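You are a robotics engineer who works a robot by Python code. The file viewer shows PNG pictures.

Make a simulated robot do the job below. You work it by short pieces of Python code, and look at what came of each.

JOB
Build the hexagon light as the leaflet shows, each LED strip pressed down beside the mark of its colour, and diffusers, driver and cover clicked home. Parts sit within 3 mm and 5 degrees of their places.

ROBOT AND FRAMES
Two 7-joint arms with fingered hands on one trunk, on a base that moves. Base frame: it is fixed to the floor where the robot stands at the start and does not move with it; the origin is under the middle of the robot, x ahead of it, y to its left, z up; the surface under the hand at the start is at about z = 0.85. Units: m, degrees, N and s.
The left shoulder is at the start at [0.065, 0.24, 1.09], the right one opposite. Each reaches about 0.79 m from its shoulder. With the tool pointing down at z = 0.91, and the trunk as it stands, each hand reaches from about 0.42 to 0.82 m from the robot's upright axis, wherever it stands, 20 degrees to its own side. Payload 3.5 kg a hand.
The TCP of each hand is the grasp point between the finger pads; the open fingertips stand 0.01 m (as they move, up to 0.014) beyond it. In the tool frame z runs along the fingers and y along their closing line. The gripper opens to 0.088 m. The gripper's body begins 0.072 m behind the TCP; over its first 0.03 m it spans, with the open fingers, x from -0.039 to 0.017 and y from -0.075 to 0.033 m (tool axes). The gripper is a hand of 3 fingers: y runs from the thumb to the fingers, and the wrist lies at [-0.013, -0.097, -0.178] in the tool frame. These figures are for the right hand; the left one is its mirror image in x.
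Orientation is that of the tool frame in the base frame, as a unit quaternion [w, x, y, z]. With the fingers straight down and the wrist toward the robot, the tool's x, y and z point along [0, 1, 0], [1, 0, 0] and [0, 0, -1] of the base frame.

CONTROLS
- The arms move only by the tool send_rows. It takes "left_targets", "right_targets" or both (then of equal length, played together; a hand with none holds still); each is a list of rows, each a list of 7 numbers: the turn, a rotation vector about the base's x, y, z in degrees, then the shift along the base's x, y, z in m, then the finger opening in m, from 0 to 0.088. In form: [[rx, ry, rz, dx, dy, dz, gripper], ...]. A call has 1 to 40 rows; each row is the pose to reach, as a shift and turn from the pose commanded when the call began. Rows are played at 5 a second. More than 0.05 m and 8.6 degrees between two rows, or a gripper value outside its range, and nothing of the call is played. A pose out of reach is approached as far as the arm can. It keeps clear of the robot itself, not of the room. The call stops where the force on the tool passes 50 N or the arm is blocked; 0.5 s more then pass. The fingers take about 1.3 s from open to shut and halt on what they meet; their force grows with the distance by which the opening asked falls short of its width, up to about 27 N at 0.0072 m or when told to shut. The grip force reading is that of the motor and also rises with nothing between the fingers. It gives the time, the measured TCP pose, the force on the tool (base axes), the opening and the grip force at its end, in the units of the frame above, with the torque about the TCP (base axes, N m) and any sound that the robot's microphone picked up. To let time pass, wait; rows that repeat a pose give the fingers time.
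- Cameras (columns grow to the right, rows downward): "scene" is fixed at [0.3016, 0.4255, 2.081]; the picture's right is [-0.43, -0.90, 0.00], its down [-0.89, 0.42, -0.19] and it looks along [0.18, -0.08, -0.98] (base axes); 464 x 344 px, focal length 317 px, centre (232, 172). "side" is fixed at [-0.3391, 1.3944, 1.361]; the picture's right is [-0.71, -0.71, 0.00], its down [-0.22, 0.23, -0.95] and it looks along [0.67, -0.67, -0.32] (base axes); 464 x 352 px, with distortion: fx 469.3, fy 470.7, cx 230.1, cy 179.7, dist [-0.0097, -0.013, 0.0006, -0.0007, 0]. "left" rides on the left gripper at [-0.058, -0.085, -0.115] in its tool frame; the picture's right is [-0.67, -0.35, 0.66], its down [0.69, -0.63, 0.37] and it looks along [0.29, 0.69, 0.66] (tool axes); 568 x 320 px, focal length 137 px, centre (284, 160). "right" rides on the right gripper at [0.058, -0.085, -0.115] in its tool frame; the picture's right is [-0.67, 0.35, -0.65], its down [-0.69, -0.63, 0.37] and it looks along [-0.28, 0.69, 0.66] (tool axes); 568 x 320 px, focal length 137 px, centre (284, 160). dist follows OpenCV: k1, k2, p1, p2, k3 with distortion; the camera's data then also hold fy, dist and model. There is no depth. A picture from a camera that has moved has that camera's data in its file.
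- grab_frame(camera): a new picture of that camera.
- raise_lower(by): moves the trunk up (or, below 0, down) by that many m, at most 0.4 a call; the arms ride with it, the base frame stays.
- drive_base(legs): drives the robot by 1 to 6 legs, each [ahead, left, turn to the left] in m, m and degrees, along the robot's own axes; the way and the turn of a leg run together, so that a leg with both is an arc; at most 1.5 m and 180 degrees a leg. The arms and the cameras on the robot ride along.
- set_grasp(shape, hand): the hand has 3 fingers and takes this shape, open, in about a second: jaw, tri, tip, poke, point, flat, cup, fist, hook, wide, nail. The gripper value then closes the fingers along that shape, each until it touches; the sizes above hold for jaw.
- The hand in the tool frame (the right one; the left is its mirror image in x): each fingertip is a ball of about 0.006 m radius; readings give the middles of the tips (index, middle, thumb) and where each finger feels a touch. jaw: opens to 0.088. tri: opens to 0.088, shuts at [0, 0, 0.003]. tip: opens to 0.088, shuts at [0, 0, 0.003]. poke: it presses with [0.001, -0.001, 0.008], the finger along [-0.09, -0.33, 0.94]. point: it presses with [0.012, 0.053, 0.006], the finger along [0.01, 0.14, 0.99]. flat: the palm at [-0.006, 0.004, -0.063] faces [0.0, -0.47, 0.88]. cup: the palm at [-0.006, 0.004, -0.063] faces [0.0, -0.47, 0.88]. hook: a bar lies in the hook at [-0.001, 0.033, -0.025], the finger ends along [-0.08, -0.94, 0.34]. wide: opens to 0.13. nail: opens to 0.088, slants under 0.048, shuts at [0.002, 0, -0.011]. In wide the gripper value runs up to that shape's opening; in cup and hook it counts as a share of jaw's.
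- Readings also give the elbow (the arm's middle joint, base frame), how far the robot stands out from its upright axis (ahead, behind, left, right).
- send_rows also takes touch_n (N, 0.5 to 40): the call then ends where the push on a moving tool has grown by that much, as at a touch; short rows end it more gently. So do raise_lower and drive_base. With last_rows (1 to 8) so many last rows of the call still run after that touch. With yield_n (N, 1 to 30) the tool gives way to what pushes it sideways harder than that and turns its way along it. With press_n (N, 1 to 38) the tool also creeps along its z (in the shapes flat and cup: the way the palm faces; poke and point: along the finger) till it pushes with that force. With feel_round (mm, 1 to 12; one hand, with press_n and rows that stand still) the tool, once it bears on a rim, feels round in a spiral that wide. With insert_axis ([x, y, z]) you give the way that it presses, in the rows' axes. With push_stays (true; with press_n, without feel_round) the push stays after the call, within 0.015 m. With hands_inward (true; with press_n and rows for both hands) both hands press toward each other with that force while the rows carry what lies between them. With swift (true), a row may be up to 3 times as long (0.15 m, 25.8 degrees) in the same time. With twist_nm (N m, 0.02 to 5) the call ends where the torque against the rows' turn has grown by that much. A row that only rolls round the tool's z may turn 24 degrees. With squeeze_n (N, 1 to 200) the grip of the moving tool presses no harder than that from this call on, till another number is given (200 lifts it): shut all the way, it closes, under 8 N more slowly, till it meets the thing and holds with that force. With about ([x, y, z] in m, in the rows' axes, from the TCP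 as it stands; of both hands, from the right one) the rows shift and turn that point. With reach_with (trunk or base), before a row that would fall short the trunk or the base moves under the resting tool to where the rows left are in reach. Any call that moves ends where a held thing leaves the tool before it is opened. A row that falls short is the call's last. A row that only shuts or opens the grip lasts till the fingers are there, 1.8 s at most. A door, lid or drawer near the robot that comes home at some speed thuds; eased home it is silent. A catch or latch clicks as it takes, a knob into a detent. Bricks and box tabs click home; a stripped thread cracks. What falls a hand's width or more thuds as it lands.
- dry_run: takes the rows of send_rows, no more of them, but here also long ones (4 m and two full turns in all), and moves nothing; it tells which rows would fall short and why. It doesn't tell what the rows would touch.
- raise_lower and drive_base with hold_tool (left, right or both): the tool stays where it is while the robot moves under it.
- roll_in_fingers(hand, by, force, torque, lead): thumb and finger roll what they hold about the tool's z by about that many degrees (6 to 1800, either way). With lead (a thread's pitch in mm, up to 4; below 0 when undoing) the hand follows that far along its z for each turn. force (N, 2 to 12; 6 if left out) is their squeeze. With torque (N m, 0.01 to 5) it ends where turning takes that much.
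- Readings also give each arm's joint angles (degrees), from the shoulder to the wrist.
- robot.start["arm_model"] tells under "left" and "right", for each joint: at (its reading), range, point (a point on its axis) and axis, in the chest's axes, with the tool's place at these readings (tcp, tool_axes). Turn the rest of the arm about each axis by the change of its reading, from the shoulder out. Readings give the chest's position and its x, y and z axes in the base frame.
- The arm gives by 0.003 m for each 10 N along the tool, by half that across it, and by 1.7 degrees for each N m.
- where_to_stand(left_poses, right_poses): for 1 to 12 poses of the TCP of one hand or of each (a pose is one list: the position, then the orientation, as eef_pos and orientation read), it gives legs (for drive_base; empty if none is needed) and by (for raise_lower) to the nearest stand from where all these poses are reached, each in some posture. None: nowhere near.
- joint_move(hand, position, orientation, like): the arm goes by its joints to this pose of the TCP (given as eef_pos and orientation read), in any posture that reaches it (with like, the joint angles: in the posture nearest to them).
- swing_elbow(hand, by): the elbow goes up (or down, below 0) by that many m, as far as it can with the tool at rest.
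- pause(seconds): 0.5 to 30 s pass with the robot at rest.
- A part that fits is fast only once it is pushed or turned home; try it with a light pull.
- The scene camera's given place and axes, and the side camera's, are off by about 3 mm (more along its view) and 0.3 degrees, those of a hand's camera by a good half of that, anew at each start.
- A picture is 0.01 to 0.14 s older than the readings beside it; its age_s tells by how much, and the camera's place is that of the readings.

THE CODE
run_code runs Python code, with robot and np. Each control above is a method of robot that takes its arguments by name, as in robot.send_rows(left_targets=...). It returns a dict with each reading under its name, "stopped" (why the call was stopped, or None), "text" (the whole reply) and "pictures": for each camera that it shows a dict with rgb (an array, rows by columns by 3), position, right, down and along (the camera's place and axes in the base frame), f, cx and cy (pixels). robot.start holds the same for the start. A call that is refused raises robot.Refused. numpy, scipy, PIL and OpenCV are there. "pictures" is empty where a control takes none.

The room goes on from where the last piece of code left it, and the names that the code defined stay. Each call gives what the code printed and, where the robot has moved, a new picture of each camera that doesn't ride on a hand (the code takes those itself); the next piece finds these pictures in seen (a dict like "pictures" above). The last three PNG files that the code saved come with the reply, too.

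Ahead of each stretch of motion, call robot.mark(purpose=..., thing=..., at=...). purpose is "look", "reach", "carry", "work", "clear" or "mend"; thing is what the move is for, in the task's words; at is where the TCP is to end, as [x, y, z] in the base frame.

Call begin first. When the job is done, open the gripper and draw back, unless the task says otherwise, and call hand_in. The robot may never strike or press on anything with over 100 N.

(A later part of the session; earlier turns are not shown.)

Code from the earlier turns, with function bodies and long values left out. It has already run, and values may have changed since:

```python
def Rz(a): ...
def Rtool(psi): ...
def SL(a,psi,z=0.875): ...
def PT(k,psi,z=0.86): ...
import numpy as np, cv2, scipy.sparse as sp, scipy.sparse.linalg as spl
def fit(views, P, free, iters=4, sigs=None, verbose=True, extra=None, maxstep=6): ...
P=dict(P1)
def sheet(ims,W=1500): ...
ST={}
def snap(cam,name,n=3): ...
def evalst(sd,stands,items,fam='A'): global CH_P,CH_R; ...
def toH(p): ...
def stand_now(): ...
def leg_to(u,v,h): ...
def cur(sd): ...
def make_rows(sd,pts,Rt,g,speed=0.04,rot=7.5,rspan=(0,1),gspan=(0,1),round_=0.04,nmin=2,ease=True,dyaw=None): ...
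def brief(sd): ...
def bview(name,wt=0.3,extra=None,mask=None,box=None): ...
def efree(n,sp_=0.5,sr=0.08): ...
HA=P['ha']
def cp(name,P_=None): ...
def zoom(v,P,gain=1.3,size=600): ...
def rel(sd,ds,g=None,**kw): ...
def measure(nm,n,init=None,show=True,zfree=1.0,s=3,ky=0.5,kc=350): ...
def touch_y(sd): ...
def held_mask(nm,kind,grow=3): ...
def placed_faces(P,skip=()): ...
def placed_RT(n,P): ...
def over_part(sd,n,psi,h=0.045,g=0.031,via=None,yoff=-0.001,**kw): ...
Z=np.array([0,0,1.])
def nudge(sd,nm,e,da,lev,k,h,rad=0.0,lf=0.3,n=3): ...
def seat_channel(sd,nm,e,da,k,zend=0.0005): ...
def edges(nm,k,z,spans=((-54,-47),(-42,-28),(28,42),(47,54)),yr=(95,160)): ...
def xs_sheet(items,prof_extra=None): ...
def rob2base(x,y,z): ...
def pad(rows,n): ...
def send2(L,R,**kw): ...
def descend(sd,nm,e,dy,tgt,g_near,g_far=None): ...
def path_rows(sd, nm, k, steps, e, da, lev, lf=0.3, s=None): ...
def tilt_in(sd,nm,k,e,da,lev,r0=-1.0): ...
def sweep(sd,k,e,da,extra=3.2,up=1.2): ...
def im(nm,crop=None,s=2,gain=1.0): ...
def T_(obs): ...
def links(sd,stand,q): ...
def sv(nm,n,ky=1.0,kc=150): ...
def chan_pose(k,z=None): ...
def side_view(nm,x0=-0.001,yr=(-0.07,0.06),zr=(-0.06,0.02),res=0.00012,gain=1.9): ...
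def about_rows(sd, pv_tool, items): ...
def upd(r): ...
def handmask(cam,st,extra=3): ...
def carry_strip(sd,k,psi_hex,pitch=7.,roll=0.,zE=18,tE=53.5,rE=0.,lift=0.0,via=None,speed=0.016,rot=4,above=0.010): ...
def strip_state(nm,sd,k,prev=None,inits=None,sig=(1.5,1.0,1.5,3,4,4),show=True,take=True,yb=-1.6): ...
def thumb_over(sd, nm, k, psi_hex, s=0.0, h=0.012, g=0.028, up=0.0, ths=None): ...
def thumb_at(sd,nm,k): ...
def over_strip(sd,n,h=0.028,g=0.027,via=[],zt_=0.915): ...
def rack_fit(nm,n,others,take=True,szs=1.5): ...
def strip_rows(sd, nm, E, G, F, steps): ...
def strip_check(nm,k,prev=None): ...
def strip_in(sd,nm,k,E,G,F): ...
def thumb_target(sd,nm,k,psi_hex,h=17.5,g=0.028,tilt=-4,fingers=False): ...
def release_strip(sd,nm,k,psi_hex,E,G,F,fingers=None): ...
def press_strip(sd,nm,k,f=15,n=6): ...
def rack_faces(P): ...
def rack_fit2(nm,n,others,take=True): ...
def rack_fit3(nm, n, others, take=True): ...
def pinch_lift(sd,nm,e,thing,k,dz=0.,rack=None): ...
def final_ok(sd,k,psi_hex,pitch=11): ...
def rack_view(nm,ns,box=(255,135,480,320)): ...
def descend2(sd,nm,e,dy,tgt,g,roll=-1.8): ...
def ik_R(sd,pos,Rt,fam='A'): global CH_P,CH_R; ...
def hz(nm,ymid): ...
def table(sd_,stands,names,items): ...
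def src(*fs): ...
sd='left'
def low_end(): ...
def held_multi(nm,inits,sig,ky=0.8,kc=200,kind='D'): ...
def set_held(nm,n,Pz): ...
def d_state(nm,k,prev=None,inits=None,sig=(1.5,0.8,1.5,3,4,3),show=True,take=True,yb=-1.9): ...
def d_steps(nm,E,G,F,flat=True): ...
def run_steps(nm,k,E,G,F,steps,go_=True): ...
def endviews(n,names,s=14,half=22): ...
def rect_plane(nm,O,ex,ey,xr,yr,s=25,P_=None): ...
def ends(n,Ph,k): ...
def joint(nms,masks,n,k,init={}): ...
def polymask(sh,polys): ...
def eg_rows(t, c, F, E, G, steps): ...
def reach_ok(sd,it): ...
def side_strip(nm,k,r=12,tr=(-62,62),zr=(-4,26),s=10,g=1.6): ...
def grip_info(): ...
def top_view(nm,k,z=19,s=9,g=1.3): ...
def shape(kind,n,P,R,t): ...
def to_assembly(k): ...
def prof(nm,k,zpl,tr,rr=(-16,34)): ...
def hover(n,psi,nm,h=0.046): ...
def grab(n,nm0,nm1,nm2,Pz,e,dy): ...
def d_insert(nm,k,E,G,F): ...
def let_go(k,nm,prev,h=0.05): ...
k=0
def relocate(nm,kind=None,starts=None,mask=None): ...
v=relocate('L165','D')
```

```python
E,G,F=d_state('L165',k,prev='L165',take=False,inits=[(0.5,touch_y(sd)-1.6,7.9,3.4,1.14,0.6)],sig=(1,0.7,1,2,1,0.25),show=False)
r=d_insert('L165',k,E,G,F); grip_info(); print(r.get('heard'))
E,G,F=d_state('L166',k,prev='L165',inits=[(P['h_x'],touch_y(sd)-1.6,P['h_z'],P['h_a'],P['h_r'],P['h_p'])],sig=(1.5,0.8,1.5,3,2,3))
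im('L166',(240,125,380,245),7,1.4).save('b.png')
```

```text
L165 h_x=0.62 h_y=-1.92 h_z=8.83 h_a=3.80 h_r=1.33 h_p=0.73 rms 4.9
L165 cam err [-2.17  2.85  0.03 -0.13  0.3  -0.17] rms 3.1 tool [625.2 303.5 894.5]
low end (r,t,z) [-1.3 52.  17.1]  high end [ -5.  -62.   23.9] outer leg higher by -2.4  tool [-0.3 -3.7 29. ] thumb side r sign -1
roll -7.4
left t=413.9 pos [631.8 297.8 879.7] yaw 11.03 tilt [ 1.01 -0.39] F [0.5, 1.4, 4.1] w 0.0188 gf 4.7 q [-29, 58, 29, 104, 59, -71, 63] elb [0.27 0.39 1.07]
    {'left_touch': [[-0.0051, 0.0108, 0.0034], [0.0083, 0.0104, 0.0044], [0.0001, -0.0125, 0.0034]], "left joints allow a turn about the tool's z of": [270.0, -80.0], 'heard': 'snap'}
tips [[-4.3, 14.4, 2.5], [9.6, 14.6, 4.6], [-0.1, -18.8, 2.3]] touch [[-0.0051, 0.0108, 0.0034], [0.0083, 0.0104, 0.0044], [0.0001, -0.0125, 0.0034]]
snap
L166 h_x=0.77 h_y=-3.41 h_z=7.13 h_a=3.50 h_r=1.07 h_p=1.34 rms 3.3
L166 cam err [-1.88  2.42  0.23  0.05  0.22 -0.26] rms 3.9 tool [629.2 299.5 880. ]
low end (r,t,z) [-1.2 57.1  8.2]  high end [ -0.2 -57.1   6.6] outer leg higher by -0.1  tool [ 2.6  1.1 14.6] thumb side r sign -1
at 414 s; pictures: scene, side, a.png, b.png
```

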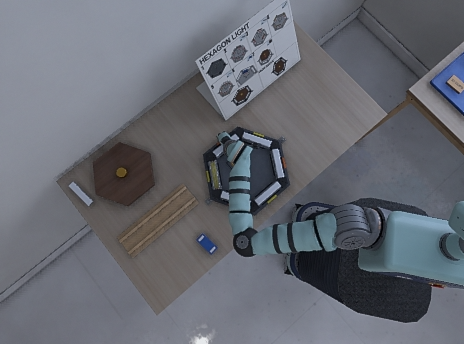

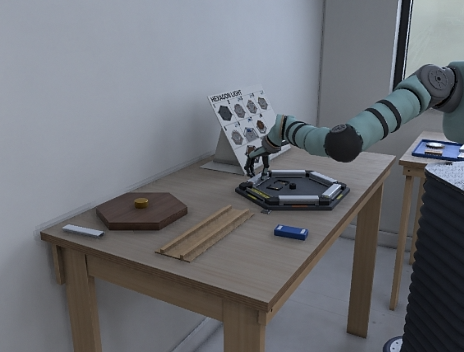

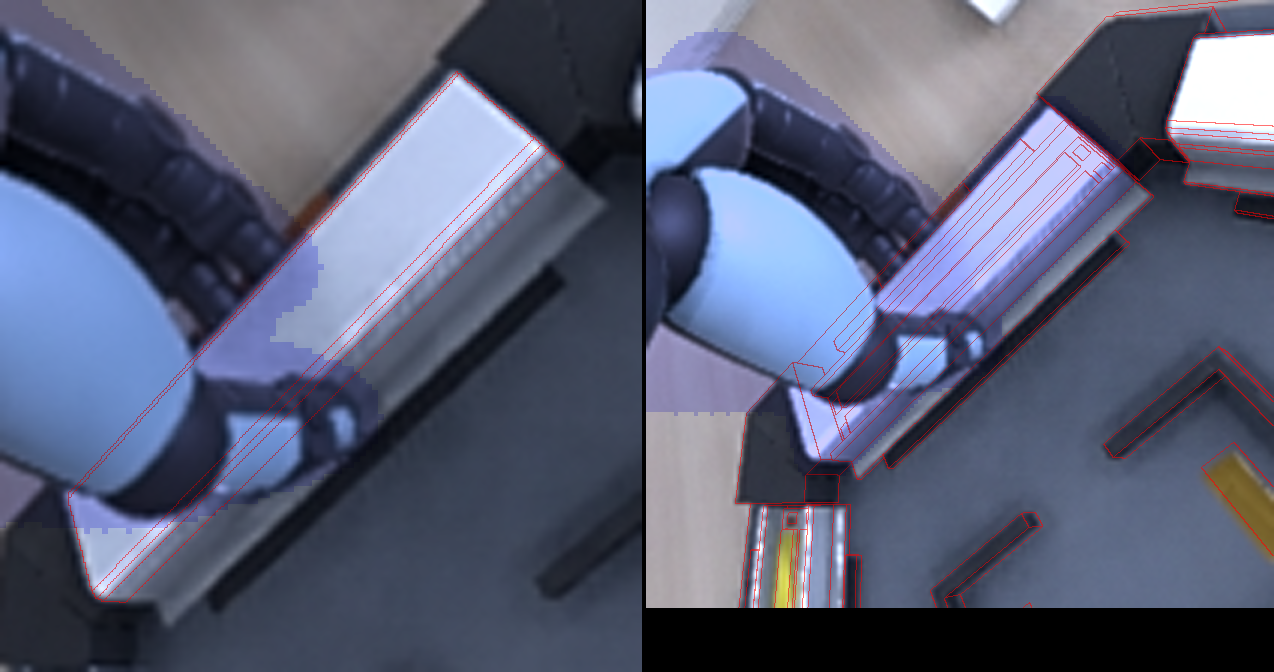

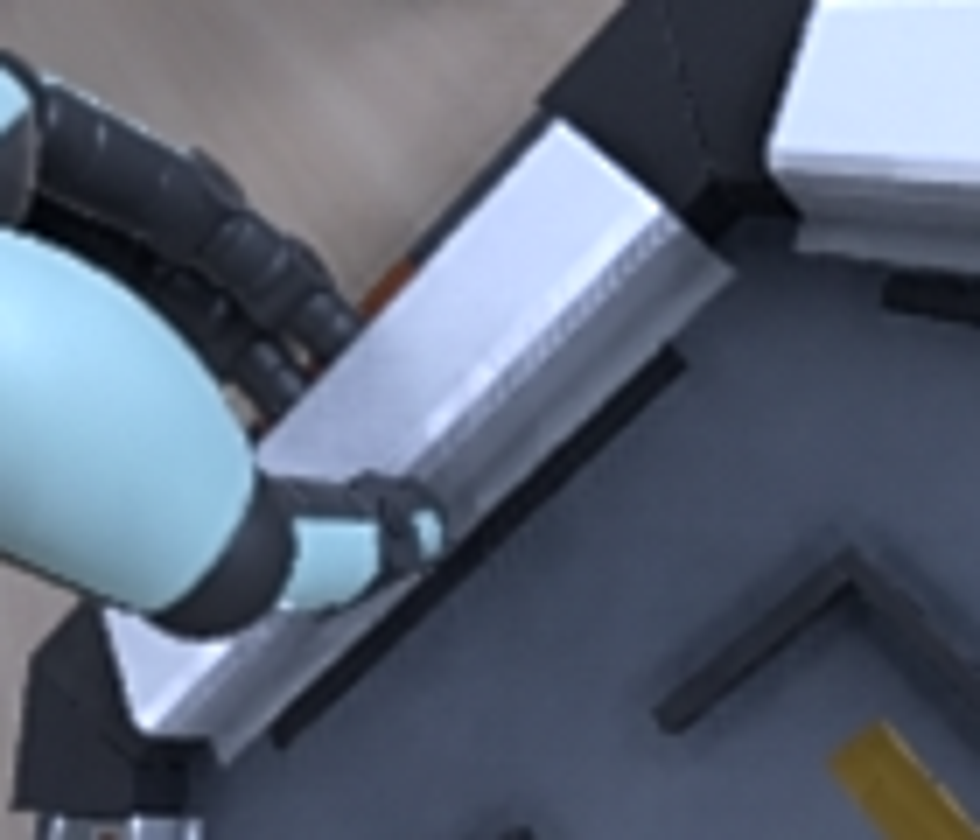

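```python
p,R=cur(sd); robot.mark(purpose='clear',thing='diffuser',at=[float(p[0]),float(p[1]),0.96])
r=rel(sd,[Z*0],g=0.034); grip_info()
r=rel(sd,[Z*0.004,Z*0.014,Z*0.035,Z*0.065,Z*0.084])
to_assembly(0); snap(sd,'L167',5); v=relocate('L167',starts=[(-1.5,2.5,0),(0,1,0)])
for k_ in (0,300): Ph,vs=joint(['L167'],[None],'a%d'%k_,k_)
im('L167',None,2,1.3).save('b.png')
items=[PT('D6',-83),PT('D6',97),SL(60,-120),SL(60,60),PT('DR',96,0.865),PT('DR',-84,0.865),(0.0496,0,0.88,0),(0.0496,0,0.88,180),PT('CV',0,0.89),PT('CV',-60,0.89),(0,0,0.905,-30),(0,0,0.905,-90)]
stands=[(u,v,h,dz) for u in (-0.55,-0.5,-0.46) for v in (0.3,0.35,0.4,0.45,0.5) for h in (-65,-55,-45,-35,-25,-15) for dz in (0.096,0.05)]
mg,Q,sw=evalst('left',stands,items)
sc=np.minimum.reduce([np.maximum(np.minimum(mg[:,0],mg[:,2]),np.minimum(mg[:,1],np.maximum(mg[:,2],mg[:,3]))),np.maximum(mg[:,4],mg[:,5]),mg[:,6],np.maximum(mg[:,8],mg[:,9]),np.maximum(mg[:,10],mg[:,11])])
for i in np.argsort(-sc)[:18]: print(stands[i],np.round(mg[i]).astype(int))
```

```text
left t=415.1 pos [632.8 298.3 877.5] yaw 11.03 tilt [ 1.09 -0.3 ] F [0.2, -0.5, 0.0] w 0.0321 gf 0.0 q [-29, 58, 29, 104, 59, -71, 63] elb [0.27 0.39 1.08]
    {'left_mean force': [0.04, 0.72, 1.26], 'right_mean force': [0.02, 0.02, 0.08], "left joints allow a turn about the tool's z of": [270.0, -80.0]}
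tips [[-4.6, 22.0, 3.2], [9.0, 23.3, 3.4], [0.0, -24.4, 2.9]] touch None
left t=416.6 pos [631.4 297.2 962.9] yaw 10.96 tilt [ 1.09 -0.3 ] F [-0.6, 0.5, 0.6] w 0.0331 gf 0.1 q [-35, 65, 41, 109, 73, -80, 67] elb [0.27 0.41 1.12]
    {"left joints allow a turn about the tool's z of": [130.0, -70.0]}
(-1.5, 2.5, 0) [-2.44  2.31 -1.77  0.11  0.06 -0.13] rms 3.40
(0, 1, 0) [-2.4   2.29 -1.91  0.12  0.05 -0.13] rms 3.43
a0_x=0.08(0.46)  a0_y=-0.09(0.24)  a0_z=0.06(0.54)  a0_a=0.12(0.31)  a0_r=-2.11(1.97)  a0_p=-0.13(0.54)
  end (r,t,z) [ 0.6 57.   0.2]
  end (r,t,z) [  0.8 -57.2  -0.1]
  outer leg higher by 0.7
[2.4]
a300_x=-0.43(0.27)  a300_y=-0.29(0.14)  a300_z=0.29(0.43)  a300_a=0.48(0.26)  a300_r=1.85(1.21)  a300_p=-1.36(0.70)
  end (r,t,z) [-1.5 56.8  1.7]
  end (r,t,z) [ -0.5 -57.4  -1.1]
  outer leg higher by -0.6
[2.1]
(-0.46, 0.5, -65, 0.05) [ 20   7  60  16  18  -9  39 -62  70  66  55  63]
(-0.46, 0.4, -65, 0.096) [-37  16  60  22  23 -11  33 -24  61  60  49  73]
(-0.46, 0.4, -55, 0.05) [-25  15  57  23  24 -18  28 -32  70  64  49  76]
(-0.46, 0.45, -65, 0.096) [-23  14  62  22  29  -5  41 -59  67  61  55  69]
(-0.46, 0.45, -65, 0.05) [  4  11  58  24  23 -18  28 -33  62  64  48  77]
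(-0.46, 0.45, -55, 0.05) [  5  11  59  17  19 -10  40 -72  70  63  56  64]
(-0.46, 0.4, -65, 0.05) [-25  17  55  28  11 -24  18  20  60  58  43  62]
(-0.46, 0.35, -65, 0.096) [-45  12  58  26  11 -13  24  29  55  55  45  58]
(-0.46, 0.35, -55, 0.05) [-38  21  54  27  10 -22  19  21  65  64  44  61]
(-0.46, 0.35, -45, 0.05) [-39   4  55  20  23 -16  30 -34  71  59  51  71]
(-0.46, 0.5, -65, 0.096) [  0   3  53  10  24   3  21 -83  71  59  54  54]
(-0.46, 0.3, -45, 0.05) [-57   1  52  25   9 -19  23  18  74  58  47  61]
(-0.46, 0.3, -65, 0.096) [-86   0  55  28   1 -12  19  27  50  51  36  45]
(-0.46, 0.4, -45, 0.05) [-37   0  58  18  20  -9  39 -63  73  58  54  65]
(-0.46, 0.5, -55, 0.05) [  17    9   50  -17   14    0    0 -107   72   60   46   47]
(-0.46, 0.35, -65, 0.05) [-54  24  50  31  -1 -24  11  22  55  53  38  47]
(-0.46, 0.3, -55, 0.05) [-82  19  48  30  -3 -21  12  21  64  61  39  47]
(-0.46, 0.3, -65, 0.05) [-64  20  47  33 -12 -23   6  17  17  49  26  35]
at 417 s; pictures: scene, side, b.png
```

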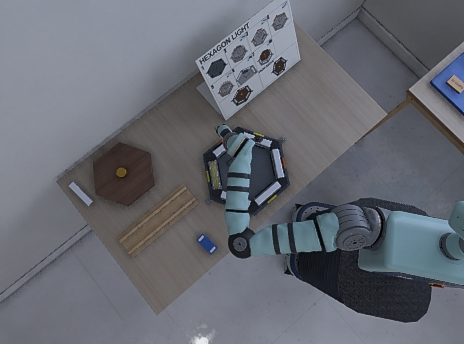

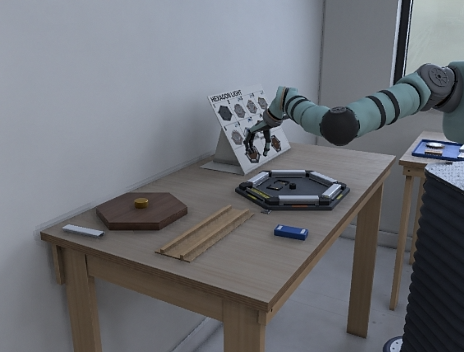

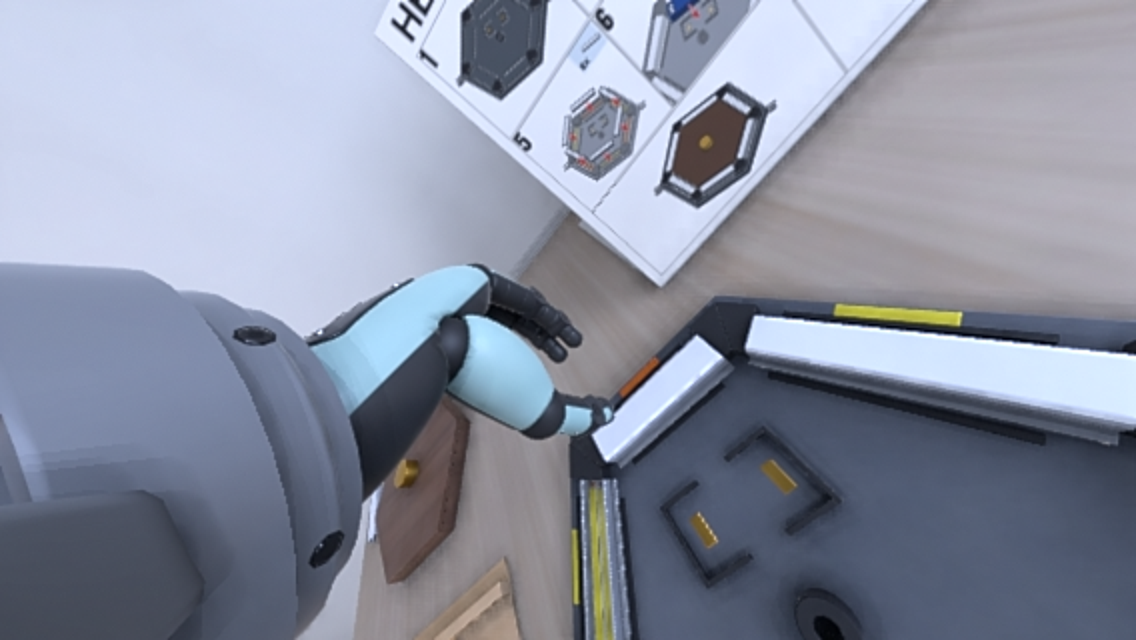

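```python
print([k_ for k_ in ST.keys()])
print({k_:ST[k_] for k_ in ST if 'stand' in k_ or 'out' in k_ or 'base' in k_ or 'chest' in k_ or 'trunk' in k_})
snap('scene','S35',4); snap('side','D35',4)
for nm,ref in (('D35','D31'),('S35','S31')):
    for i in range(6): P[nm+'e%d'%i]=P[ref+'e%d'%i]
def backproj(nm,x,y,z):
    q=cp(nm); d=q['along']+(x-q['cx'])/q['f']*q['right']+(y-q['cy'])/q['f']*q['down']; return q['position']+d*(z-q['position'][2])/d[2]
im('S35',(260,180,464,344),6,1.6).save('a.png'); im('D35',(180,180,464,352),4,1.4).save('b.png')
```

```text
['stopped', 'time_s', 'left_eef_pos', 'left_orientation', 'left_wrist_force', 'left_torque', 'left_width', 'left_finger_force', 'left_shape', 'left_fingertips', 'left_joint angles', 'left_elbow', 'right_eef_pos', 'right_orientation', 'right_wrist_force', 'right_torque', 'right_width', 'right_finger_force', 'right_shape', 'right_fingertips', 'right_joint angles', 'right_elbow', 'trunk travel left (down, up)', 'robot x, y, heading', 'stands out', 'chest position', 'chest axes', 'arm_model', "right joints allow a turn about the tool's z of", 'stopped in row 8 (right hand)', 'left_mean force', 'right_mean force', 'stopped in row 5 (right hand)', 'stopped in row 14 (right hand)', 'stopped in row 2 (right hand)', "left joints allow a turn about the tool's z of", 'stopped in row 8 (left hand)', 'stopped in row 3 (left hand)', 'heard', 'stopped in row 4 (left hand)']
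{'trunk travel left (down, up)': [-0.269, 0.185], 'stands out': [0.431, 0.244, 0.693, 0.607], 'chest position': [0.0218, -0.0492, 1.1943], 'chest axes': [[0.7993, -0.5937, -0.0928], [0.5962, 0.8028, -0.0004], [0.0748, -0.0551, 0.9957]], "right joints allow a turn about the tool's z of": [90.0, -90.0], "left joints allow a turn about the tool's z of": [130.0, -70.0]}
at 417 s; pictures: a.png, b.png
```

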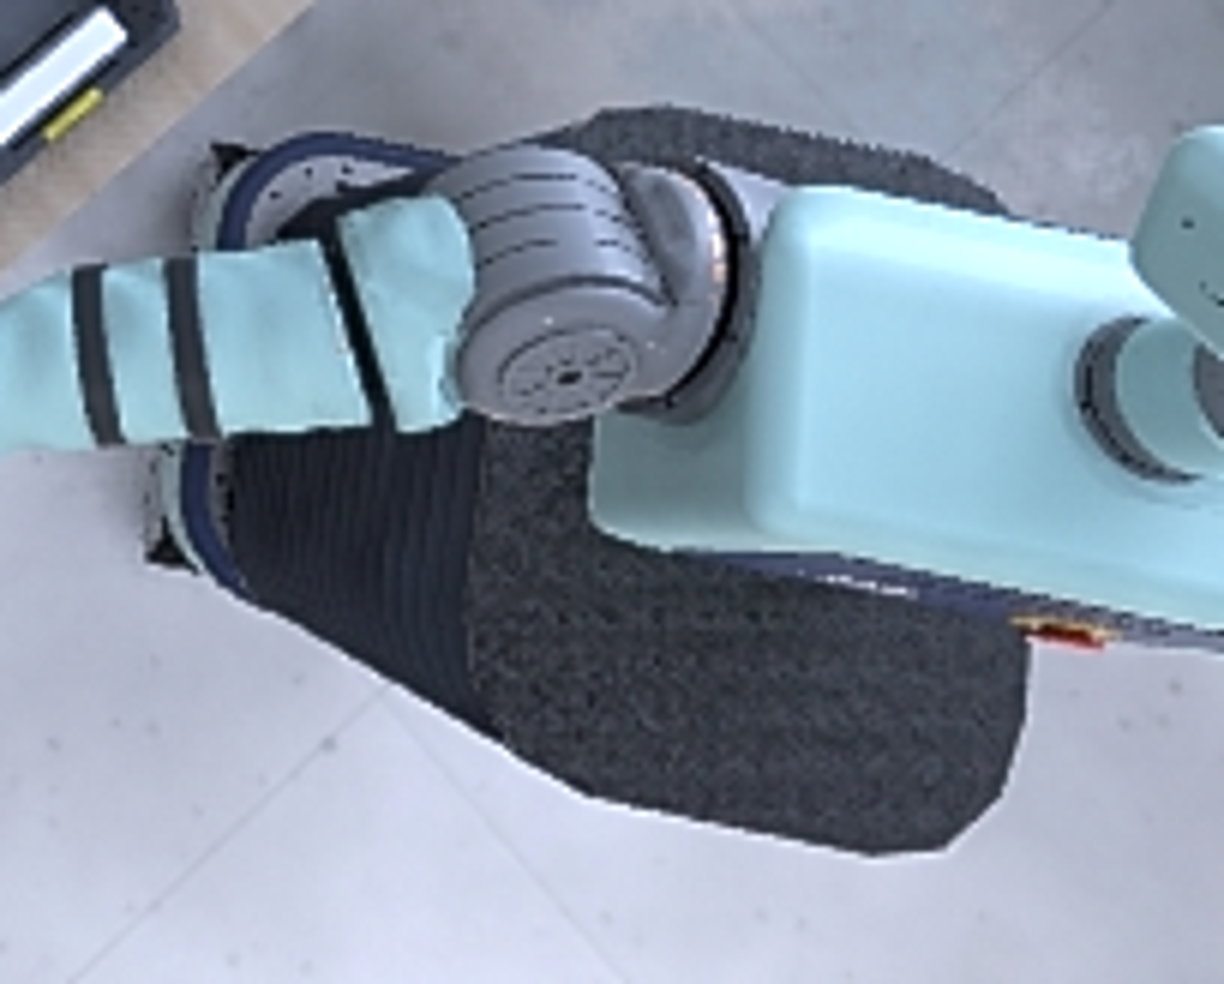

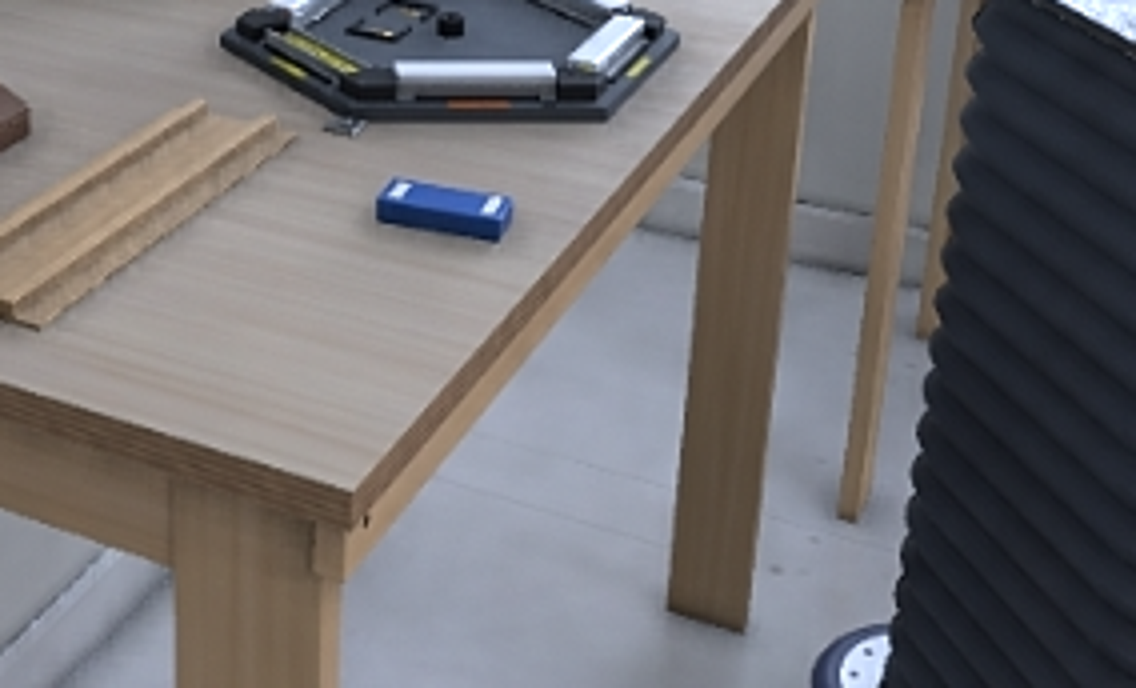

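```python
u0,v0,h0,_=stand_now()
def rob(p):
    d=toH(p)-[u0,v0]; return np.round((Rz(h0).T@np.r_[d,0])[:2],3)
for (x,y,z) in [(212,145,0.1),(148,560,0.1),(195,570,0.1),(320,133,0.2),(235,185,0.2),(183,520,0.2),(245,595,0.2)]:
    print('base',rob(backproj('S35',260+x/6,180+y/6,z)))
for zb in (0.85,0.92):
    print('bellows',zb,[rob(backproj('S35',260+x/6,180+y/6,zb)).tolist() for x,y in [(590,115),(670,105),(930,160),(1030,650),(1000,800),(940,852),(590,795),(505,745),(470,700),(480,420)]])
# leg: intersect rays with plane v=0.585
def ray_v(nm,x,y,v):
    q=cp(nm); d=q['along']+(x-q['cx'])/q['f']*q['right']+(y-q['cy'])/q['f']*q['down']; p0=np.r_[toH(q['position']),q['position'][2]]; dd=Rz(HA).T@d; return np.round(p0+dd*(v-p0[1])/dd[1],3)
print('corner',np.round(toH(backproj('D35',180+352/4,180+492/4,0.8545)),3))
for x,y in [(175,600),(320,650),(340,650),(345,575)]: print(ray_v('D35',180+x/4,180+y/4,0.585))
print('far leg foot',[np.round(toH(backproj('D35',180+x/4,180+y/4,0)),3) for x,y in [(668,607),(742,630),(750,622)]])
```

```text
base [0.207 0.199]
base [-0.215  0.196]
base [-0.215  0.149]
base [0.226 0.114]
base [0.159 0.188]
base [-0.164  0.187]
base [-0.22   0.119]
bellows 0.85 [[0.173, 0.095], [0.19, 0.045], [0.187, -0.124], [-0.102, -0.21], [-0.193, -0.199], [-0.229, -0.166], [-0.239, 0.046], [-0.221, 0.1], [-0.199, 0.124], [-0.032, 0.14]]
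bellows 0.92 [[0.16, 0.121], [0.176, 0.074], [0.173, -0.086], [-0.1, -0.167], [-0.185, -0.156], [-0.22, -0.125], [-0.229, 0.074], [-0.211, 0.125], [-0.191, 0.148], [-0.034, 0.163]]
corner [-0.202  0.604]
[-0.093  0.585  0.743]
[-0.178  0.585  0.744]
[-0.189  0.585  0.749]
[-0.191  0.585  0.793]
far leg foot [array([-0.073, -0.569]), array([-0.159, -0.569]), array([-0.163, -0.589])]
at 417 s; pictures: none, as the robot has not moved
```

```python
im('S35',(0,130,160,320),6,1.5).save('a.png')
print('table corner',np.round(toH(backproj('S35',56,179,0.8545)),3))
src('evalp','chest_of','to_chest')
```

```text
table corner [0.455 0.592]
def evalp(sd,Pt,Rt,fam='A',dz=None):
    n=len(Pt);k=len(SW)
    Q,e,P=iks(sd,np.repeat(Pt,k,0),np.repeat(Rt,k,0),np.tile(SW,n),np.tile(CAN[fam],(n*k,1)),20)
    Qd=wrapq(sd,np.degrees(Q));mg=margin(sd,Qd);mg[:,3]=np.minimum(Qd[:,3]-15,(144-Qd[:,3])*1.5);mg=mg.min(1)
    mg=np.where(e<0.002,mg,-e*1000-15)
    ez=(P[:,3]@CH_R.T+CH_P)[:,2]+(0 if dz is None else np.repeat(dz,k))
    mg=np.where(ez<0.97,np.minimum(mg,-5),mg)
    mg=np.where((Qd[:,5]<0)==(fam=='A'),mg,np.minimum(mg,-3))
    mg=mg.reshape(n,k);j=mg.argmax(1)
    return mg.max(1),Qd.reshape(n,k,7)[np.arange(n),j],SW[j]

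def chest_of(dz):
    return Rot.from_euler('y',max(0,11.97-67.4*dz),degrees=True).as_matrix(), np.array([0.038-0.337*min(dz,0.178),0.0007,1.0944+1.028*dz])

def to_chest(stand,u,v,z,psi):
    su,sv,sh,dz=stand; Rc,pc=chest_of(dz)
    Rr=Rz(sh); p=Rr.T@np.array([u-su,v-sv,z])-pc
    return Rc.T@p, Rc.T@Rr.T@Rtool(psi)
at 417 s; pictures: a.png
```

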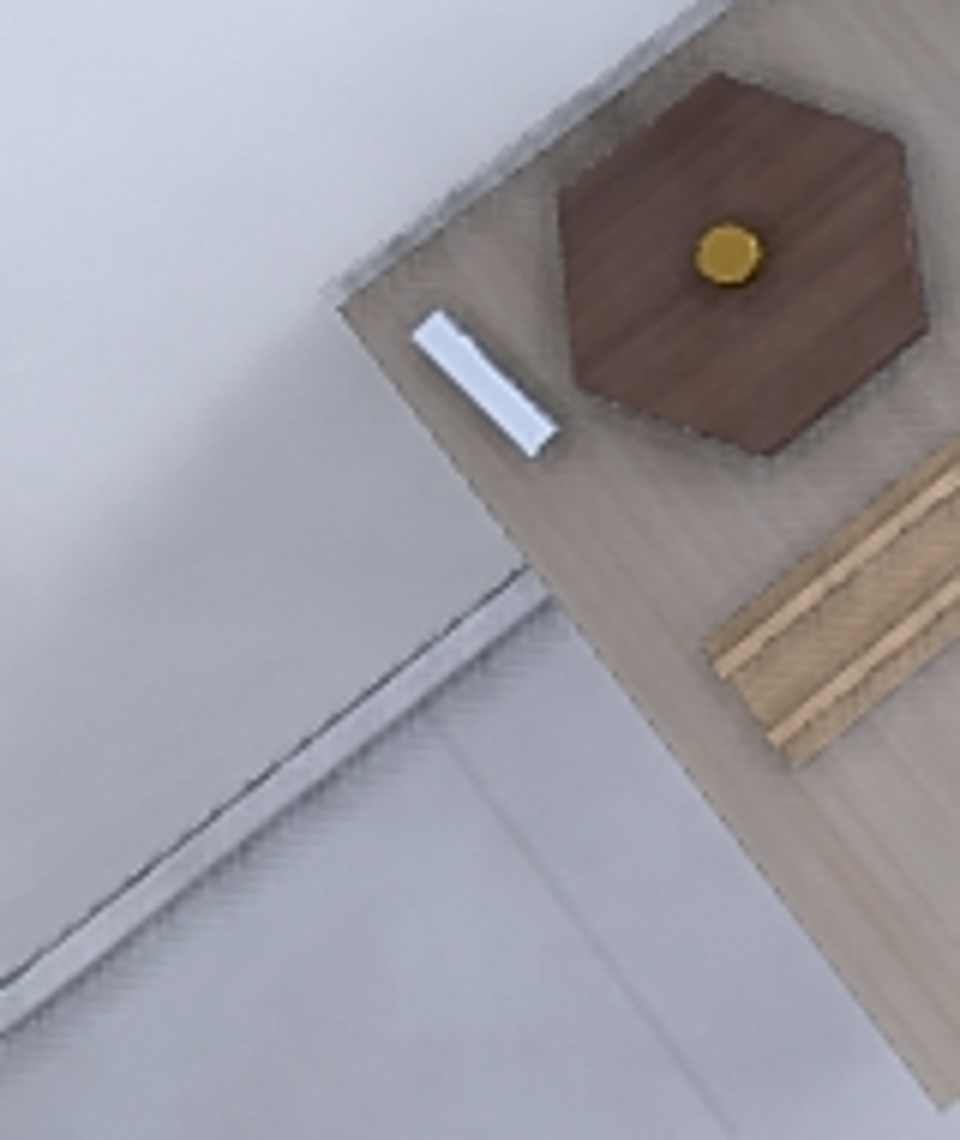

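```python
for x,y in [(555,600),(0,1035)]: print('skirting foot',np.round(toH(backproj('S35',x/6,130+y/6,0)),3))
for x,y in [(340,308),(740,0)]: print('table edge',np.round(toH(backproj('S35',x/6,130+y/6,0.8545)),3))
items=[PT('D6',-83),PT('D6',97),SL(60,-120),SL(60,60),PT('DR',96,0.865),(0.0496,0,0.88,0),PT('CV',0,0.89),PT('CV',-60,0.89),(0,0,0.905,0),(0,0,0.905,-60)]
stands=[(u,v,h,dz) for u in (-0.46,-0.44) for v in (0.36,0.40,0.44,0.48,0.52) for h in (-80,-72,-65,-58,-50) for dz in (0.096,0.06)]
mg,Q,sw=evalst('left',stands,items)
sc=np.minimum.reduce([np.maximum(np.minimum(mg[:,0],mg[:,2]),np.minimum(mg[:,1],mg[:,3])),mg[:,4],mg[:,5],np.maximum(mg[:,6],mg[:,7]),np.maximum(mg[:,8],mg[:,9])])
for i in np.argsort(-sc)[:18]: print(stands[i],np.round(mg[i]).astype(int),np.round(Q[i,1]).astype(int),np.round(Q[i,4]).astype(int))
```

```text
skirting foot [0.451 0.868]
skirting foot [0.459 1.559]
table edge [0.446 0.595]
table edge [0.447 0.271]
(-0.44, 0.52, -72, 0.096) [26  4 61 18 25 33 62 61 32 65] [  32   87  -68   45  125 -103  168] [  77   60  -96  112  139 -101  -99]
(-0.44, 0.48, -72, 0.06) [27  5 61 26 25 26 55 55 14 70] [  10   96  -45   55  125 -103  167] [  82   70  -96  127  139 -100  -93]
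(-0.44, 0.52, -80, 0.06) [29  5 61 25 24 28 54 49 16 72] [ -16   95  -20   53  127 -103  167] [  77   77  -92  126  140 -101  -94]
(-0.44, 0.52, -80, 0.096) [23  6 65 23 29 37 54 50 23 75] [   0   90  -39   47  125 -100  166] [ 70  72 -92 119 135 -99 -97]
(-0.44, 0.44, -58, 0.06) [22  6 61 22 23 33 70 70 19 71] [  57   86  -86   50  123 -105  166] [  89   56  -99  123  141 -102  -95]
(-0.44, 0.48, -65, 0.06) [29  3 62 22 22 35 63 66 20 73] [  45   91  -76   53  125 -105  169] [  87   60  -98  121  142 -102  -95]
(-0.44, 0.44, -65, 0.06) [22  7 60 27 23 24 58 61 13 67] [  32   94  -65   54  123 -102  165] [ 106   58 -124  129  137  -78 -109]
(-0.44, 0.52, -72, 0.06) [33  2 62 20 21 37 60 60 22 72] [  28   95  -60   54  127 -106  170] [  84   65  -96  119  143 -103  -96]
(-0.44, 0.48, -65, 0.096) [20  6 63 20 26 37 68 67 30 68] [  44   83  -77   43  123 -103  166] [  80   56  -99  114  138 -101  -99]
(-0.44, 0.48, -72, 0.096) [19  7 64 23 30 36 60 56 21 77] [  20   89  -57   48  123 -100  165] [ 75  65 -97 121 134 -98 -97]
(-0.44, 0.48, -58, 0.06) [29  3 62 19 19 33 70 68 31 66] [  63   82  -91   48  126 -108  169] [  90   51  -98  114  145 -105  -97]
(-0.46, 0.52, -72, 0.06) [19  8 60 18 20 41 62 63 26 70] [  35   90  -67   42  127 -106  164] [  82   68  -94  118  144 -105  -98]
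(-0.44, 0.44, -50, 0.06) [19  7 61 19 20 36 73 65 30 61] [  70   73  -95   41  124 -108  165] [  92   45  -99  115  144 -106  -98]
(-0.46, 0.44, -72, 0.096) [-49  18  61  22  25  34  56  54  16  68] [ 19  85 -56  35 122 -98 154] [  49   71  -70  127  135 -118  -86]
(-0.46, 0.44, -80, 0.096) [-34  20  60  24  18  28  46  44   8  57] [ -9  86 -32  35 122 -95 151] [  15   69  -34  132  143 -141  -69]
(-0.44, 0.36, -58, 0.096) [-38  18  61  25  19  28  64  63   8  59] [  21   62   14   40   60 -126  154] [  97   54 -126  131  124  -74 -106]
(-0.44, 0.52, -65, 0.06) [34  0 60 19 18 28 67 70 33 63] [  54   87  -84   50  127 -108  172] [  88   55  -97  112  146 -106  -97]
(-0.46, 0.52, -65, 0.06) [20  7 56 13 18 24 71 63 35 60] [  55   81  -83   36  127 -109  165] [  87   58  -96  111  146 -108  -99]
at 417 s; pictures: none, as the robot has not moved
```

```python
items=[PT('DR',-84,0.865),(0.0496,0,0.88,0),PT('CV',0,0.89),PT('CV',-30,0.89),PT('CV',-60,0.89),(0,0,0.905,0),(0,0,0.905,-30),(0,0,0.905,-60)]
stands=[(u,v,h,0.096) for u in (-0.6,-0.56,-0.52,-0.48) for v in (0.1,0.2,0.3,0.4,0.5) for h in (-70,-60,-50,-40,-30,-20,-10)]
mg,Q,sw=evalst('left',stands,items)
sc=np.minimum.reduce([mg[:,0],mg[:,1],mg[:,2:5].max(1),mg[:,5:8].max(1)])
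for i in np.argsort(-sc)[:22]: print(stands[i],np.round(mg[i]).astype(int),np.round(Q[i,0]).astype(int),np.round(Q[i,1]).astype(int))
items=[PT('D6',-83),SL(60,-120)]
stands=[(u,v,h,0.096) for u in (-0.45,-0.44) for v in (0.44,0.48,0.52,0.56) for h in (-72,-65,-58,-50,-42)]
mg,Q,sw=evalst('left',stands,items)
for i in np.argsort(-mg.min(1))[:10]: print(stands[i],np.round(mg[i]).astype(int),np.round(Q[i,0]).astype(int),np.round(Q[i,1]).astype(int))
```

```text
(-0.52, 0.1, -30, 0.096) [ 26  51  25 -29 -71  36  46  51] [-40  70  16 126 108 -55 -36] [  49   41  -48   99   60 -113  120]
(-0.56, 0.2, -40, 0.096) [ 24  54  23 -21 -60  40  65  69] [-42 103   0 128  94 -10 -22] [  54   38  -46   83   58 -109  118]
(-0.56, 0.3, -40, 0.096) [ 22  39  23   0 -45  47  63  64] [ -8  55  -3 130  82 -74   7] [ 85  28 -93  54  81 -81 121]
(-0.48, 0.1, -20, 0.096) [ 21  49  33   7 -50  34  49  54] [-23  77  -2 130 102 -52 -30] [  57   30  -57   96   60 -115  122]
(-0.6, 0.4, -70, 0.096) [ 20  47  27  10 -59  44  69  68] [-46  64  20 131  71 -45  15] [ 72  60 -85  62  81 -82 125]
(-0.52, 0.3, -30, 0.096) [ 20  28  29  18 -35  38  48  53] [  9  57 -23 131  77 -73  14] [ 89  10 -94  43  82 -80 117]
(-0.52, 0.1, -50, 0.096) [ 19  40  41  19 -64  24  21  27] [ -47   17   49  130  116 -102  -34] [  20   57  -23  117   63 -121  128]
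(-0.6, 0.3, -70, 0.096) [ 19  52  26 -19 -51  38  61  65] [-44  23  43 131  97 -83 -15] [  29   58  -19   87   60 -111  120]
(-0.56, 0.1, -60, 0.096) [ 18  41  18 -33 -75  24  23  33] [ -48   12   59  122  121 -105  -38] [   1   58   -2  117   60 -115  118]
(-0.52, 0.2, -30, 0.096) [ 17  49  33  15 -40  38  66  69] [-15  53   3 132  91 -78  -7] [  61   26  -54   78   58 -109  120]
(-0.56, 0.1, -50, 0.096) [ 22  50  17 -33 -73  34  32  39] [-44  25  48 123 116 -99 -34] [  21   57  -21  110   60 -114  119]
(-0.6, 0.4, -60, 0.096) [ 25  26  17 -19 -47  45  57  56] [-23  77   0 128  69 -44  23] [ 79  39 -88  41  82 -78 114]
(-0.56, 0.2, -60, 0.096) [ 17  46  38  18 -40  30  39  44] [-46  18  45 133 106 -91 -25] [  25   57  -21  104   63 -118  126]
(-0.48, 0.1, -30, 0.096) [ 16  42  47  30 -29  26  35  40] [-46  64  18 133 103 -56 -34] [  48   40  -51  106   63 -121  130]
(-0.56, 0.2, -70, 0.096) [ 16  45  38  14 -63  29  29  36] [-50   4  57 131 112 -98 -31] [   5   59   -2  111   63 -119  126]
(-0.52, 0.1, -60, 0.096) [ 16  30  42  18 -43  14  12  21] [ -50    4   61  127  122 -109  -39] [   0   45    3  124   57 -128  117]
(-0.56, 0.3, -50, 0.096) [ 15  52  38  26 -31  38  71  76] [-32  88  -2 134  63 -30  20] [  52   30  -32   71   48 -112  114]
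(-0.48, 0.2, -20, 0.096) [ 15  41  37  24 -32  37  52  58] [ -1  56 -15 134  87 -76  -2] [ 83  18 -84  73  72 -95 129]
(-0.56, 0.4, -60, 0.096) [ 14  39  43  35 -18  43  64  65] [-23  63   3 135  67 -60  25] [ 80  42 -90  54  83 -84 126]
(-0.48, 0.1, -50, 0.096) [13 30 57 42  1 11 11 16] [ -49    8   50  135  117 -106  -36] [  20   56  -27  124   67 -130  138]
(-0.52, 0.2, -40, 0.096) [ 13  44  46  33 -27  29  54  58] [-51 101   6 135  54 -12  15] [  52   38  -48   91   62 -117  128]
(-0.52, 0.1, -70, 0.096) [ 14  22  39   5 -49   6   6  12] [ -52   -6   71  123  128 -115  -43] [ -25   79    3  129   63 -103  140]
(-0.44, 0.56, -72, 0.096) [30 50] [ -5  61  43  45 112 -93 -47] [ 45  52 -30  65 107 -73 -25]
(-0.44, 0.56, -65, 0.096) [29 39] [  7  62  29  44 112 -91 -47] [ 61  48 -54  54 119 -64 -33]
(-0.44, 0.52, -72, 0.096) [26 61] [ -8  61  47  41 114 -96 -51] [ 33  47 -10  76  99 -85 -19]
(-0.44, 0.52, -65, 0.096) [26 53] [  4  63  33  41 114 -94 -50] [ 48  49 -34  68 107 -73 -25]
(-0.45, 0.56, -72, 0.096) [23 48] [ -2  63  40  38 113 -93 -51] [ 46  52 -30  63 108 -73 -27]
(-0.44, 0.56, -58, 0.096) [24 23] [ 22  72 -15  39 136 -76 -54] [ 74  36 -73  38 136 -62 -45]
(-0.44, 0.52, -58, 0.096) [22 42] [ 18  63  18  37 114 -91 -51] [ 63  44 -56  57 119 -64 -33]
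(-0.45, 0.56, -65, 0.096) [21 36] [ 12  64  25  36 114 -90 -51] [ 62  47 -54  51 121 -65 -36]
(-0.44, 0.48, -65, 0.096) [20 63] [  2  65  36  35 116 -97 -55] [ 36  44 -15  78  99 -86 -19]
(-0.44, 0.48, -72, 0.096) [19 64] [-10  63  50  34 117 -99 -57] [ 25  48  -4  85 100 -88 -17]
at 417 s; pictures: none, as the robot has not moved
```

```python
t=np.array([P['D6_x'],P['D6_y'],P['zt']+8])*1e-3
robot.mark(purpose='reach',thing='diffuser',at=[float(x) for x in t])
leg=leg_to(-0.443,0.52,-68); print(leg)
r=upd(robot.drive_base(legs=[leg])); print(r['stopped'],stand_now()); brief('left'); brief('right'); print(r['text'][-300:])
```

```text
[-0.5548017576763189, 0.4487168269430369, -16.379896362417497]
None (np.float64(-0.4393902620239851), np.float64(0.5155090748510108), np.float64(-68.1201036375825), 0.09400000000000003)
left t=420.6 pos [633.5 810.  962.3] yaw -5.36 tilt [ 0.86 -0.61] F [-0.8, 0.1, 0.4] w 0.0331 gf 0.0 q [-35, 65, 41, 109, 73, -80, 67] elb [0.32 1.02 1.12]
right t=420.6 pos [ -94.8  143.6 1079.2] yaw -42.97 tilt [0.06 0.15] F [-0.6, -0.7, 1.2] w 0.0285 gf 0.2 q [-1, 89, 22, 133, 104, -84, 59] elb [-0.44  0.27  1.2 ]
ght_elbow: [-0.445, 0.2749, 1.196]
trunk travel left (down, up): [-0.269, 0.185]
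robot x, y, heading: [-0.051, 0.6519, -53.1]
stands out: [0.431, 0.25, 0.692, 0.608]
chest position: [-0.0505, 0.6503, 1.1944]
chest axes: [[0.5984, -0.7957, -0.0937], [0.7993, 0.601, 0.0005], [0.0559, -0.0751, 0.9956]]
at 421 s; pictures: scene, side
```

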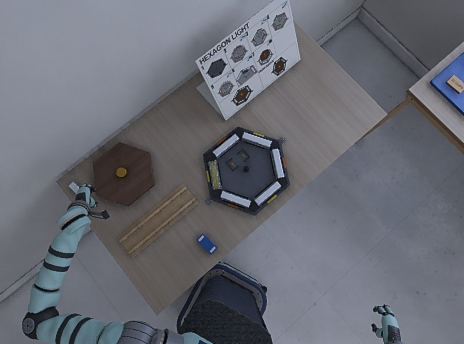

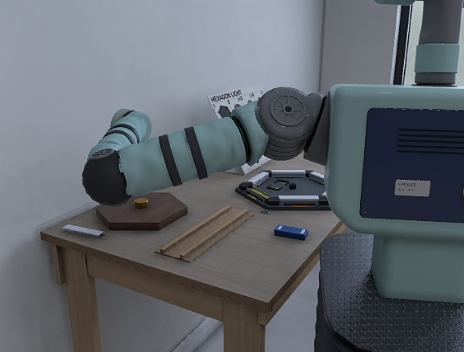

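```python
snap(sd,'L168',5); im('L168',None,2,1.3).save('c.png')
n='D6'; psi=P[n+'_a']-90
p,_=cur(sd); t=np.array([P[n+'_x'],P[n+'_y'],P['zt']+46])*1e-3
rows=make_rows(sd,[[*(p+(t-p)*0.88)[:2],0.95],t,t-Z*0.04],Rtool(psi),0.034,rspan=(0,0.7))
print(robot.dry_run(left_targets=rows)['text'])
r=over_part(sd,n,psi,h=0.046,g=0.034,via=[[*(p+(t-p)*0.88)[:2],0.95]],rspan=(0,0.9),yoff=-0.002)
snap(sd,'L169',5); im('L169',None,2,1.3).save('b.png')
Pz,e,dy=measure('L169',n,ky=0.7,kc=300,s=6)
```

```text
every row is in reach
left fingertips at the last pose, as now bent (base frame): [[0.698, 0.868, 0.858], [0.711, 0.874, 0.858], [0.685, 0.914, 0.858]]
left t=423.2 pos [695.3 888.8 900.9] yaw -68.32 tilt [ 0.04 -0.23] F [-0.3, -0.6, -0.4] w 0.0331 gf 0.1 q [-7, 67, 37, 46, 122, -94, -45] elb [0.38 0.94 1.09]
    {"left joints allow a turn about the tool's z of": [10.0, -170.0]}
D6_x=695.28(0.30)  D6_y=891.25(0.39)  D6_a=21.99(0.36)  D6_z=-0.12(0.60)
L169 tool [693.5 890.6 901. ] part in tool [ 1.8  0.  46.6] dyaw 0.20 rms 2.7
at 423 s; pictures: scene, side, c.png, b.png, a.png
```

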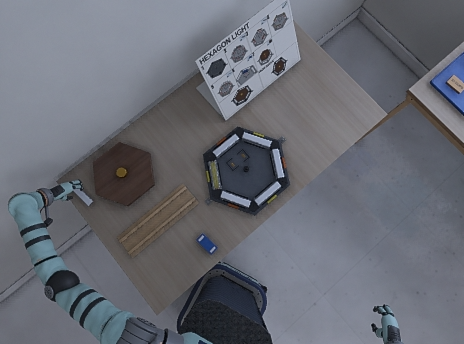

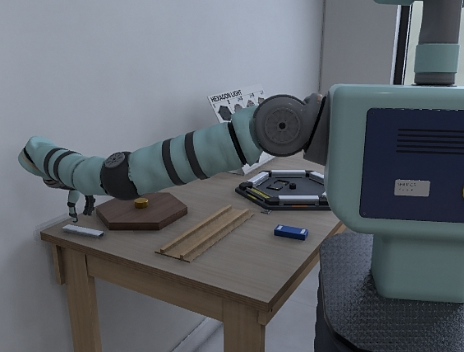

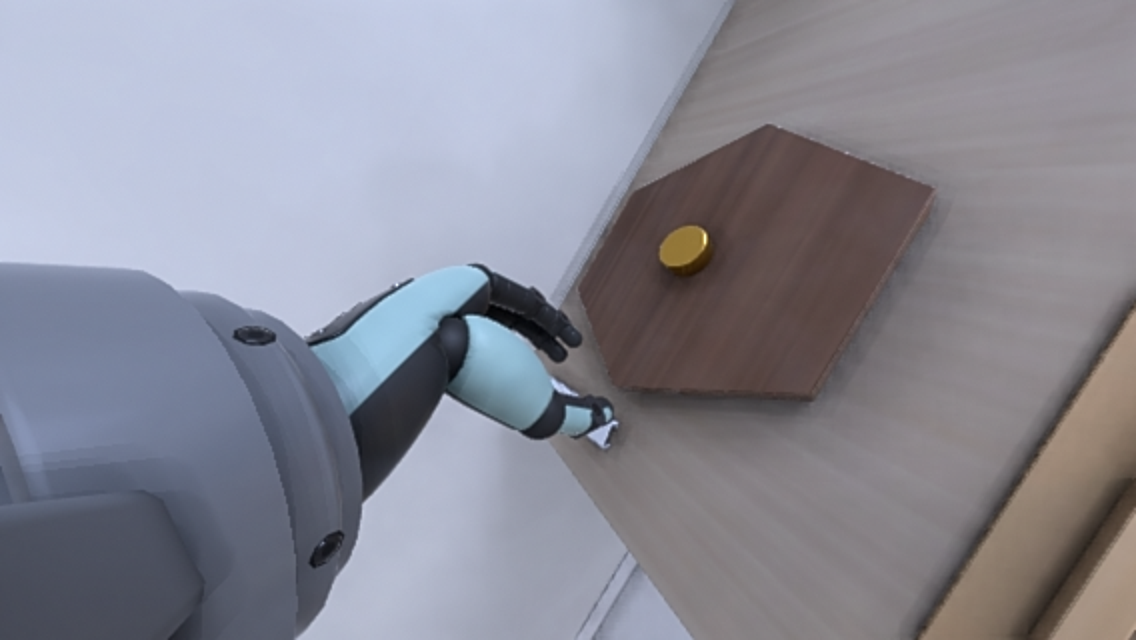

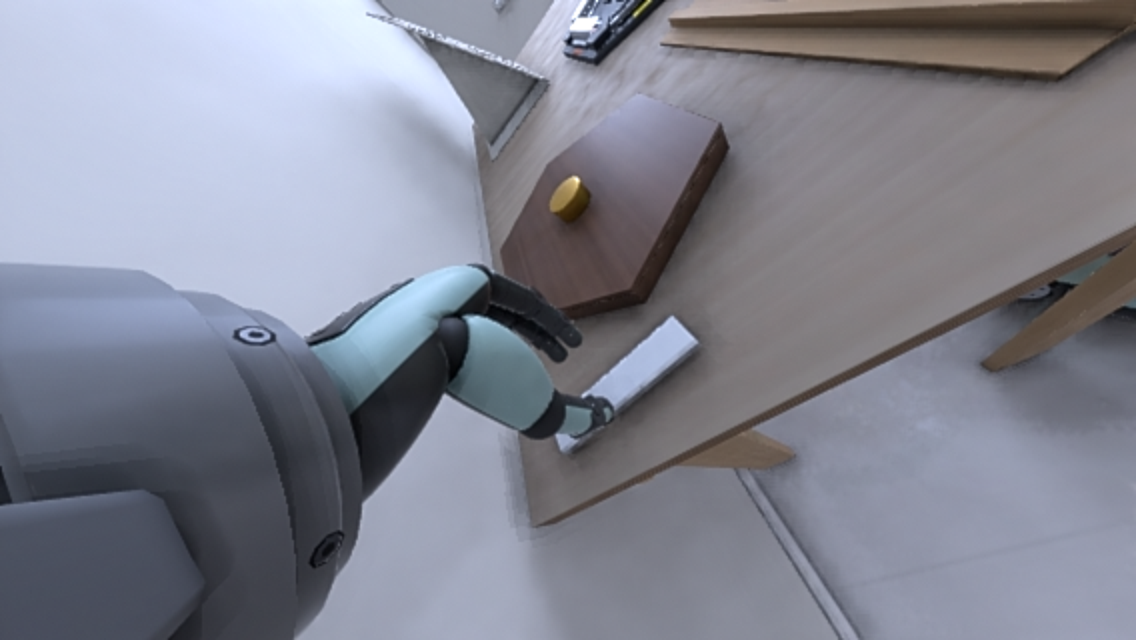

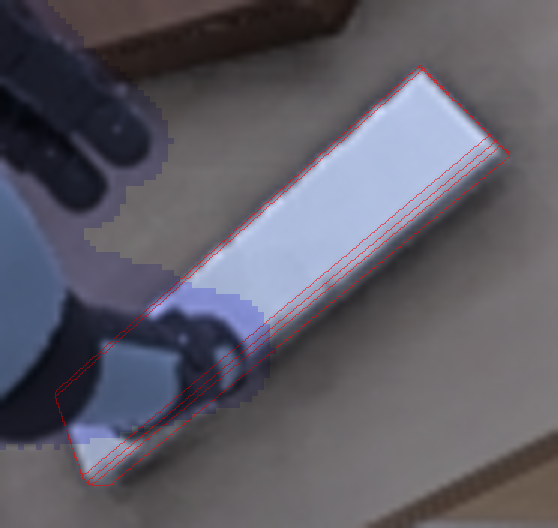

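```python
ok=grab(n,'L169','L170','L171',Pz,e,dy); print(ok)
```

```text
left t=424.4 pos [697.3 887.7 861.1] yaw -68.21 tilt [-0.9  -0.17] F [-0.7, 0.2, 0.3] w 0.0299 gf 0.1 q [-1, 65, 35, 37, 119, -93, -53] elb [0.39 0.93 1.08]
    {'left_mean force': [-0.26, -0.33, -0.23], 'right_mean force': [0.3, 0.05, -0.02], "left joints allow a turn about the tool's z of": [10.0, -190.0]}
D6_x=697.77(0.22)  D6_y=890.60(0.32)  D6_a=21.84(0.32)  D6_z=-1.04(0.45)
L170 tool [698.2 889.  861.5] part in tool [ 0.2 -1.8  8.1] dyaw 0.08 rms 2.3
left t=425.6 pos [697.3 887.8 860.7] yaw -68.21 tilt [-0.9  -0.17] F [0.0, -0.1, 0.9] w 0.0200 gf 5.0 q [-1, 65, 35, 37, 119, -93, -53] elb [0.4  0.93 1.08]
    {'left_mean force': [-0.09, 0.07, 0.34], 'left_touch': [[-0.0051, 0.0121, 0.0026], [0.0084, 0.0113, 0.0033], [0.0006, -0.0112, 0.0029]], 'right_mean force': [0.19, 0.1, -0.11], "left joints allow a turn about the tool's z of": [10.0, -190.0]}
tips [[-5.2, 16.1, 2.5], [8.8, 16.2, 3.4], [-0.2, -16.0, 2.6]] touch [[-0.0051, 0.0121, 0.0026], [0.0084, 0.0113, 0.0033], [0.0006, -0.0112, 0.0029]]
D6_x=697.76(0.23)  D6_y=890.26(0.30)  D6_a=23.49(0.30)  D6_z=-1.11(0.40)
L171 tool [698.1 889.1 861.3] part in tool [ 0.1 -1.4  7.9] dyaw 1.72 rms 2.3
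{'x': np.float64(0.11), 'y': np.float64(-1.4), 'z': np.float64(7.86), 'a': np.float64(1.72), 'r': np.float64(1.02), 'p': np.float64(-0.19)}
touch mid 0.07499999999999868
span 32.15
True
at 426 s; pictures: scene, side, a.png
```

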